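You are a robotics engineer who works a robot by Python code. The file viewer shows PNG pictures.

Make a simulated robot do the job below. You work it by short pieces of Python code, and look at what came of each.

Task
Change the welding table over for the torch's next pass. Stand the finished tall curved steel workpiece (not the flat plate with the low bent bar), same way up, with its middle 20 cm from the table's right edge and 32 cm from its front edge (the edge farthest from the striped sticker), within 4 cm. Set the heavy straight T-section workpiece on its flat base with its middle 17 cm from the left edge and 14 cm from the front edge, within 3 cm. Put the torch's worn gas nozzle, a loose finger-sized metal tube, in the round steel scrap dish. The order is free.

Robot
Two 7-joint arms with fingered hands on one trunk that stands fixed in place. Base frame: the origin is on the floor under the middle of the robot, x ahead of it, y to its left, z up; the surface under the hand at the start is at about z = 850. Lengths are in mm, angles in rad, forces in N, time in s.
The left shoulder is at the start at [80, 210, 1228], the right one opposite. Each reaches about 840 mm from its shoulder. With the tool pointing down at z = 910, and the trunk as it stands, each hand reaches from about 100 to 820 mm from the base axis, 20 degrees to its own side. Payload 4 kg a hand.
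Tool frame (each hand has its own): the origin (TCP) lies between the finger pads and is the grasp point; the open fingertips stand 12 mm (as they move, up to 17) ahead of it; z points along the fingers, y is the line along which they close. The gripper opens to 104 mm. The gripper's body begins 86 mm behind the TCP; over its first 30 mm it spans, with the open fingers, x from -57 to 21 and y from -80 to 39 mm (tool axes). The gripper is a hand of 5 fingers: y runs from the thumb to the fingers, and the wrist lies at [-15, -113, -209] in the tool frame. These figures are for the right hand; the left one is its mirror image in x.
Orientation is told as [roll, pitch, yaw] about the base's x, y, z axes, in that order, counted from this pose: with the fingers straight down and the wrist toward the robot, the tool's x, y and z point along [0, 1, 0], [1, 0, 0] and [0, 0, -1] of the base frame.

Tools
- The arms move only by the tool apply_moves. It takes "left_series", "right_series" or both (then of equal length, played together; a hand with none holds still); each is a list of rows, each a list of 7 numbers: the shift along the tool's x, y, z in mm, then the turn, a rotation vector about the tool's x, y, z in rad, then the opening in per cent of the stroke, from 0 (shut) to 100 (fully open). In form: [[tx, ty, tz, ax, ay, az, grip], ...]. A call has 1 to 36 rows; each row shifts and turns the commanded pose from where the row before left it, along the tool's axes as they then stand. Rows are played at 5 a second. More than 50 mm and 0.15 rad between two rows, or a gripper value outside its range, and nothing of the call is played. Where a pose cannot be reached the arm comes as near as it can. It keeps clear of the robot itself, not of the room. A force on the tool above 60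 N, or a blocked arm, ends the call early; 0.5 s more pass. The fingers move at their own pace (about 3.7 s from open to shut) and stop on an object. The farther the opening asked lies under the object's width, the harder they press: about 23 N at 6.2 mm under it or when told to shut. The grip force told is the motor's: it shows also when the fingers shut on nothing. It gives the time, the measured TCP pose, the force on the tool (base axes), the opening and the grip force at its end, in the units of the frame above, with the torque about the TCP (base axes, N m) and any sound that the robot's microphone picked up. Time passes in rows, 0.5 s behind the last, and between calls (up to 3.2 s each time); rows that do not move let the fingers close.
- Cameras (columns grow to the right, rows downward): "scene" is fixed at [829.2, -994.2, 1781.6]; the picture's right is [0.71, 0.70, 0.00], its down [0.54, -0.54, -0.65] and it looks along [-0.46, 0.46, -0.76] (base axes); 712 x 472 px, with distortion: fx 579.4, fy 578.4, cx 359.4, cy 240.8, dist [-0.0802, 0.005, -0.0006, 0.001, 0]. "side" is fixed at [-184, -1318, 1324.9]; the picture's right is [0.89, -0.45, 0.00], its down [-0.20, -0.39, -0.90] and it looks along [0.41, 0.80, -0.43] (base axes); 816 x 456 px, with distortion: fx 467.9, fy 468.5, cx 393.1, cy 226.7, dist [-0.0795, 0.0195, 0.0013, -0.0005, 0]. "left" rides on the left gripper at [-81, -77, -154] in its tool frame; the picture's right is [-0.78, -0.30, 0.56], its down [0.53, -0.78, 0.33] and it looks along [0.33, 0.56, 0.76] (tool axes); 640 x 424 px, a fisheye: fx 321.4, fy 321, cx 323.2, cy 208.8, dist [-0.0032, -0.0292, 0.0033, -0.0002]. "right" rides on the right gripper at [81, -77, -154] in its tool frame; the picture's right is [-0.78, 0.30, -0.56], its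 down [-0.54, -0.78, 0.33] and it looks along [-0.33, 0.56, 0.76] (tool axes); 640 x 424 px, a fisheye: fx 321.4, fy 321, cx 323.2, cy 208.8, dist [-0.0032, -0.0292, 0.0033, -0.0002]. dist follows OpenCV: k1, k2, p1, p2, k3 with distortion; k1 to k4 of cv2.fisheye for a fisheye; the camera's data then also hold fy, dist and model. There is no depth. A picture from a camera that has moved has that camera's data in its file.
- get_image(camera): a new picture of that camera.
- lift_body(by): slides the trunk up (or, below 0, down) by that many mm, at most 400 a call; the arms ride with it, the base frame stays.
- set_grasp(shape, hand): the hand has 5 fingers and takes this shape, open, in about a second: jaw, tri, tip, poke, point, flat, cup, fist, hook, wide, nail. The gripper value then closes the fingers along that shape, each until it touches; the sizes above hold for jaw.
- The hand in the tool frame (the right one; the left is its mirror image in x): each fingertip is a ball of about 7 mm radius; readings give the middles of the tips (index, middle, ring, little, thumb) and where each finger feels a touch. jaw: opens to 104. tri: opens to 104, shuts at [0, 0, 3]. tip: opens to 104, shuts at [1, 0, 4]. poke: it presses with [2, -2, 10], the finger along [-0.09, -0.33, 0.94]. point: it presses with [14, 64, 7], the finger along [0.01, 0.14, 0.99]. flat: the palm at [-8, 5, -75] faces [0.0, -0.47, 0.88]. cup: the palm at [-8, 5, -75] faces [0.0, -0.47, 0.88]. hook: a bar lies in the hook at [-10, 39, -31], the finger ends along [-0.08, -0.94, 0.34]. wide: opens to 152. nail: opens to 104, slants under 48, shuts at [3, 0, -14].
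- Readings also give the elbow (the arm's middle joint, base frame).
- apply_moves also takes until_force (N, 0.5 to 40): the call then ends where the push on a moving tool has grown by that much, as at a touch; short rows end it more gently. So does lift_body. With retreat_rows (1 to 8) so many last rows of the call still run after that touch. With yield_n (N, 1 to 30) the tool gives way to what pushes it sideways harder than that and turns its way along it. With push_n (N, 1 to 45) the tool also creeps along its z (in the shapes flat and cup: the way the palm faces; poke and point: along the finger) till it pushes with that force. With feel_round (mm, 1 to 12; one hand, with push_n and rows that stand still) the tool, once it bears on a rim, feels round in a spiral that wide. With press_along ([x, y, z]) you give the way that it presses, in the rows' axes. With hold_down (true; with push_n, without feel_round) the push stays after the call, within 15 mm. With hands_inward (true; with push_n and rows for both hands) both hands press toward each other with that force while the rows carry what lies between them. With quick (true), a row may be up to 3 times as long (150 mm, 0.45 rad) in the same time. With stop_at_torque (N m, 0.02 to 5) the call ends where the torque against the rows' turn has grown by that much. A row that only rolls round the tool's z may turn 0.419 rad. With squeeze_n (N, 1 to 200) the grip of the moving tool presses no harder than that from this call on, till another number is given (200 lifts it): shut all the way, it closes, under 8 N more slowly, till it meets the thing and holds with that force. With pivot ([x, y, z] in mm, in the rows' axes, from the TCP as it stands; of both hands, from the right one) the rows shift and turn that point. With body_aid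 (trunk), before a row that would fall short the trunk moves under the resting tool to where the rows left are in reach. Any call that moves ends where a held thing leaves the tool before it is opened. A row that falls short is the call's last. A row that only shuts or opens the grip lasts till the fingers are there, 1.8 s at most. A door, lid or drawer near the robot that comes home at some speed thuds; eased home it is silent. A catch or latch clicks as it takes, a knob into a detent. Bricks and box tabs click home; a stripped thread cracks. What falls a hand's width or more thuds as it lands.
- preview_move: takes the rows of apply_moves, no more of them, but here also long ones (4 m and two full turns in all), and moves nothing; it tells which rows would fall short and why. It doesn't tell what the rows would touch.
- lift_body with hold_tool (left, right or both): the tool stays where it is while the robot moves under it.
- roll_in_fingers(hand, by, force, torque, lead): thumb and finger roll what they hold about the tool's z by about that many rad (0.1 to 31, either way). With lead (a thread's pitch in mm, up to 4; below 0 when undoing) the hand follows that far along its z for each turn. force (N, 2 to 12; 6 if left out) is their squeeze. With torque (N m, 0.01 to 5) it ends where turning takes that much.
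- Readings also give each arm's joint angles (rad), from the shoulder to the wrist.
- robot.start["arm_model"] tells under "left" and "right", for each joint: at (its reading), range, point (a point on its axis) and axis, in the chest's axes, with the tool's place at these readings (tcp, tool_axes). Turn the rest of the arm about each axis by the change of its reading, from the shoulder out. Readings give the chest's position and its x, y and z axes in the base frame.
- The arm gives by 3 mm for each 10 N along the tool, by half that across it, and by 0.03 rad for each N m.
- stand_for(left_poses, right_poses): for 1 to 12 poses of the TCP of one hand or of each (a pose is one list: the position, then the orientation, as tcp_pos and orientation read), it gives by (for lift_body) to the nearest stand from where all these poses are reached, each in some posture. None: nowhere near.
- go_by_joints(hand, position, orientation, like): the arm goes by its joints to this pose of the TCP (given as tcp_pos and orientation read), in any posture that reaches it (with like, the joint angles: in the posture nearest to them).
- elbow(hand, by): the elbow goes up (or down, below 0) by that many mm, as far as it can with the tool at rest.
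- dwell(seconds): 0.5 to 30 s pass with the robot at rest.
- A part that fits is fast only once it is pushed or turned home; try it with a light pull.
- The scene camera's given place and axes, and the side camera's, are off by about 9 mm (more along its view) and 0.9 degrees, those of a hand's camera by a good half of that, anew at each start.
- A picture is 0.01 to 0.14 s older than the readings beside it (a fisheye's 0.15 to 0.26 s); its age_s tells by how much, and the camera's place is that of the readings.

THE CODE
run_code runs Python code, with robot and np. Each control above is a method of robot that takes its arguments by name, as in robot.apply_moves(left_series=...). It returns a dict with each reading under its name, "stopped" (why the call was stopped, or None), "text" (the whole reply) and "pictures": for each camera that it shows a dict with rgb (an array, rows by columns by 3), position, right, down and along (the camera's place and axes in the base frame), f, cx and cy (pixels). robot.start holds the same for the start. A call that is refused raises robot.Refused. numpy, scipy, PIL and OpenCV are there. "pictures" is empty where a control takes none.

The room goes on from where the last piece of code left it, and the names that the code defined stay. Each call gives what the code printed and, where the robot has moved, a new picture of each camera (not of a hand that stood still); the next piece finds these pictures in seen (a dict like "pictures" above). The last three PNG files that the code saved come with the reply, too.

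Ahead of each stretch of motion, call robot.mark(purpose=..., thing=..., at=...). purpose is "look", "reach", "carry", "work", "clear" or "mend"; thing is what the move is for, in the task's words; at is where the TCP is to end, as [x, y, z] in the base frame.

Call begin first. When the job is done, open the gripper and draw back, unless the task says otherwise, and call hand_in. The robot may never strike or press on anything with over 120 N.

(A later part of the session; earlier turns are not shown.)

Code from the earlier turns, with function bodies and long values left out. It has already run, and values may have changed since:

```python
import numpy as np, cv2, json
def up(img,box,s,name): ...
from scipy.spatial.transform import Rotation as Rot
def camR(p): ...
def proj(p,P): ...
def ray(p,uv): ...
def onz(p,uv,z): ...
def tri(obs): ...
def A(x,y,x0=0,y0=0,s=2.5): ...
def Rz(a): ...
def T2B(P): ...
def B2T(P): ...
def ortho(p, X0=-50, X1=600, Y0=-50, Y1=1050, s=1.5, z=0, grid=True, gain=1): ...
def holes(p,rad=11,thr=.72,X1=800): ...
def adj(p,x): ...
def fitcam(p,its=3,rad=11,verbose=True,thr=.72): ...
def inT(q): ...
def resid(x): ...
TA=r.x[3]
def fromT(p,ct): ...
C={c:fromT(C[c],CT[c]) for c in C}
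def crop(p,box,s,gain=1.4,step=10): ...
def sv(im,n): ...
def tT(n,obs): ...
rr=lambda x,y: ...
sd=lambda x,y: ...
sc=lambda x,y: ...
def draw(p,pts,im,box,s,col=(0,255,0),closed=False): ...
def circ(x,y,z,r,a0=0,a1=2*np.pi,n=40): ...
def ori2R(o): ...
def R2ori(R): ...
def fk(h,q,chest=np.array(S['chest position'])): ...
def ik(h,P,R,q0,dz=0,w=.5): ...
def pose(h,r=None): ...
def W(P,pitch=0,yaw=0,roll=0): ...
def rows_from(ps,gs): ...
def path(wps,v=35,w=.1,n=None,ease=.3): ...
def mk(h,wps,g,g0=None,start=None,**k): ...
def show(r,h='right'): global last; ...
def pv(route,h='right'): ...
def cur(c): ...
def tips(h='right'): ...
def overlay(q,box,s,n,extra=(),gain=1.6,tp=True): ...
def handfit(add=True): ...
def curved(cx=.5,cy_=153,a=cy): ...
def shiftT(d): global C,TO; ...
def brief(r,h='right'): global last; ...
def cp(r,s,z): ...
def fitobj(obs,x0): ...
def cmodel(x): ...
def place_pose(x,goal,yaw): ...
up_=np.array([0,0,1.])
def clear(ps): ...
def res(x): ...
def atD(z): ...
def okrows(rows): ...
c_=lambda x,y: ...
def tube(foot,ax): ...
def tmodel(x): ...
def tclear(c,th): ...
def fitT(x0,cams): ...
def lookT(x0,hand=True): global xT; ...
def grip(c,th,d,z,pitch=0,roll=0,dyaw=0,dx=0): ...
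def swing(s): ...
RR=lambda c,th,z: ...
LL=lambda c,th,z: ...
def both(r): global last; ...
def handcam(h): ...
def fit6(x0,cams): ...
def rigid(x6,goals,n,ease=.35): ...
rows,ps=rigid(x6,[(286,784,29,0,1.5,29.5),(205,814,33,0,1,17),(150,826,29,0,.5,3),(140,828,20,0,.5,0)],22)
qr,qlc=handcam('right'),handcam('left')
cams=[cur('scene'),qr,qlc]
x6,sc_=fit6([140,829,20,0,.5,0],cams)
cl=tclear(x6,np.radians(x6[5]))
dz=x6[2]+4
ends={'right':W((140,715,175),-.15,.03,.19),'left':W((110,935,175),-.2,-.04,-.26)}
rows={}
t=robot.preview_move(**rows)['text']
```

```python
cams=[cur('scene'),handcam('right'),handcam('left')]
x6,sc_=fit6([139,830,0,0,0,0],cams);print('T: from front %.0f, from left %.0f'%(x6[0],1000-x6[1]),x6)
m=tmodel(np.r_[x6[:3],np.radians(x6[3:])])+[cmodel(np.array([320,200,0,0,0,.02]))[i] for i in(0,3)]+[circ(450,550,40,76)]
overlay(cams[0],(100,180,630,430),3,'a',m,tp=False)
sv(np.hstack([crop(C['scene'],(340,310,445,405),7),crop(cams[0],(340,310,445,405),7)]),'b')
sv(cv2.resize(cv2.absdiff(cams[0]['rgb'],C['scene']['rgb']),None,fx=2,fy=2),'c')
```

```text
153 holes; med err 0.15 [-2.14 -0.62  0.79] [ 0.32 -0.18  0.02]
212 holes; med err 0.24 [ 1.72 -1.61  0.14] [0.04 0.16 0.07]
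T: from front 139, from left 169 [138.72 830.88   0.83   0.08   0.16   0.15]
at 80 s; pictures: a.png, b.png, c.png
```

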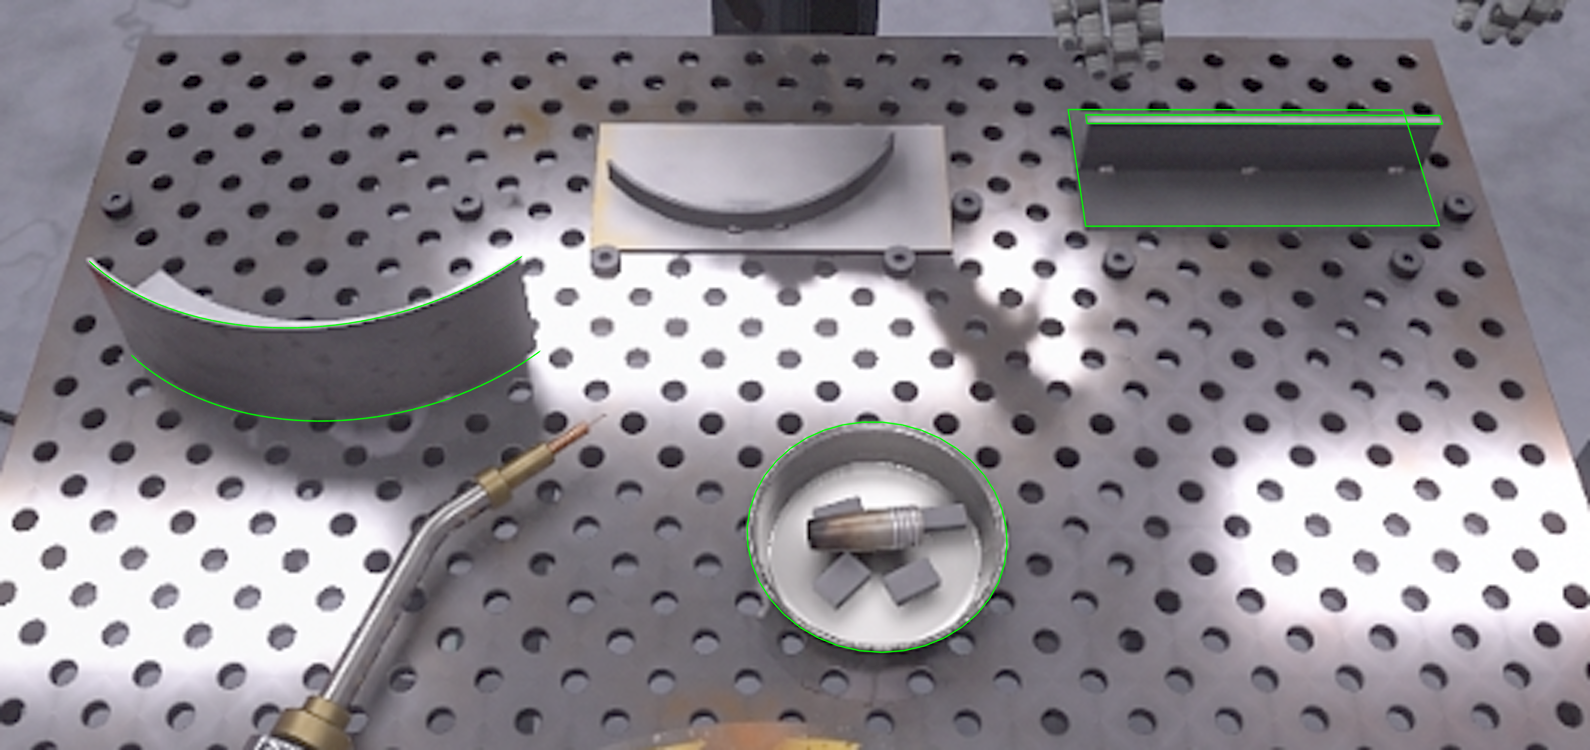

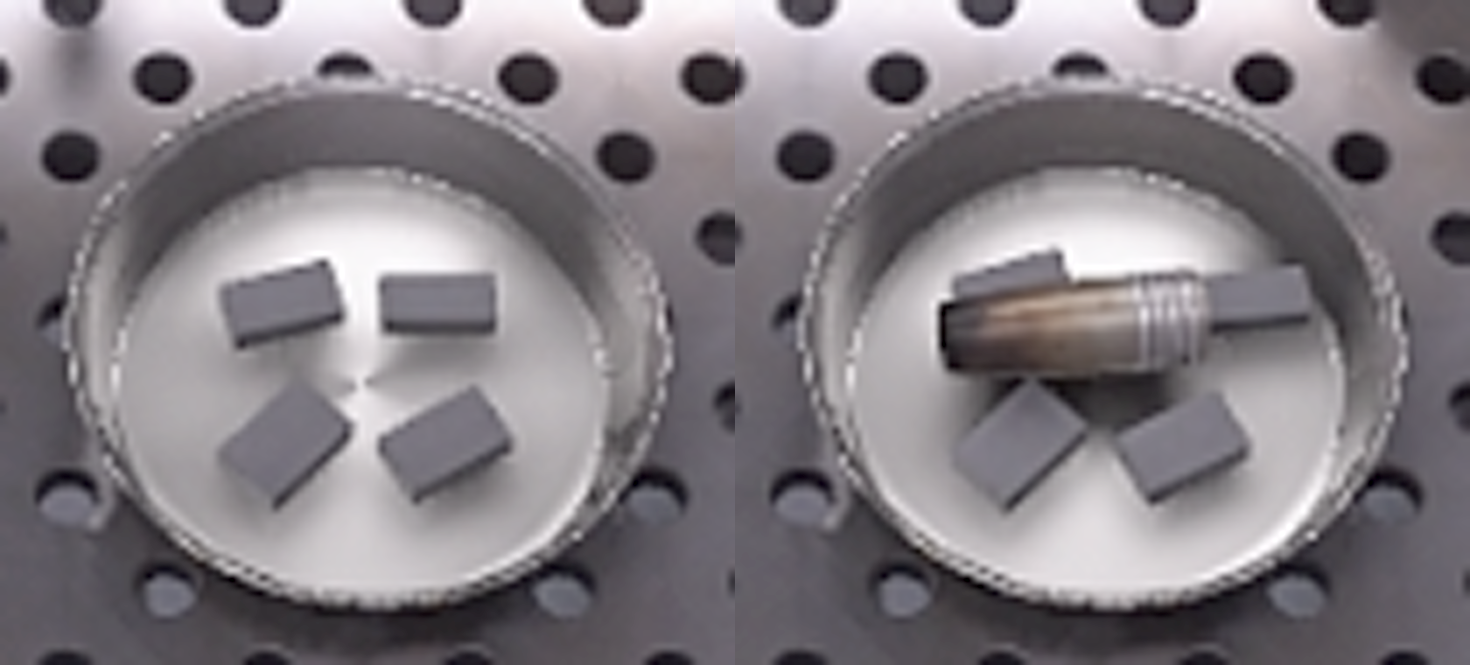

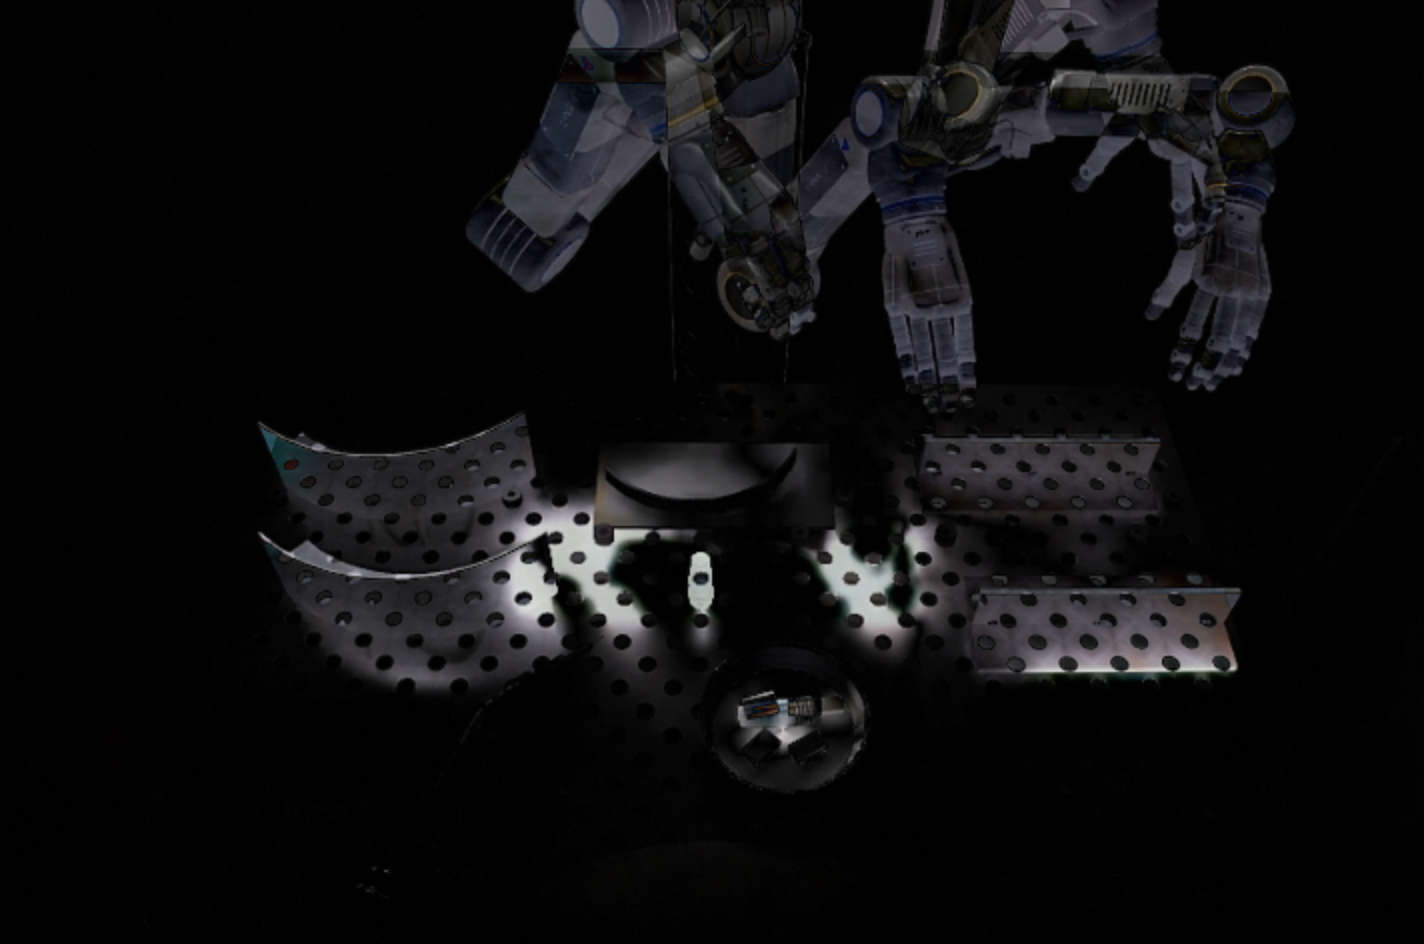

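Request:
hand_in()

```text
Handed in.
```

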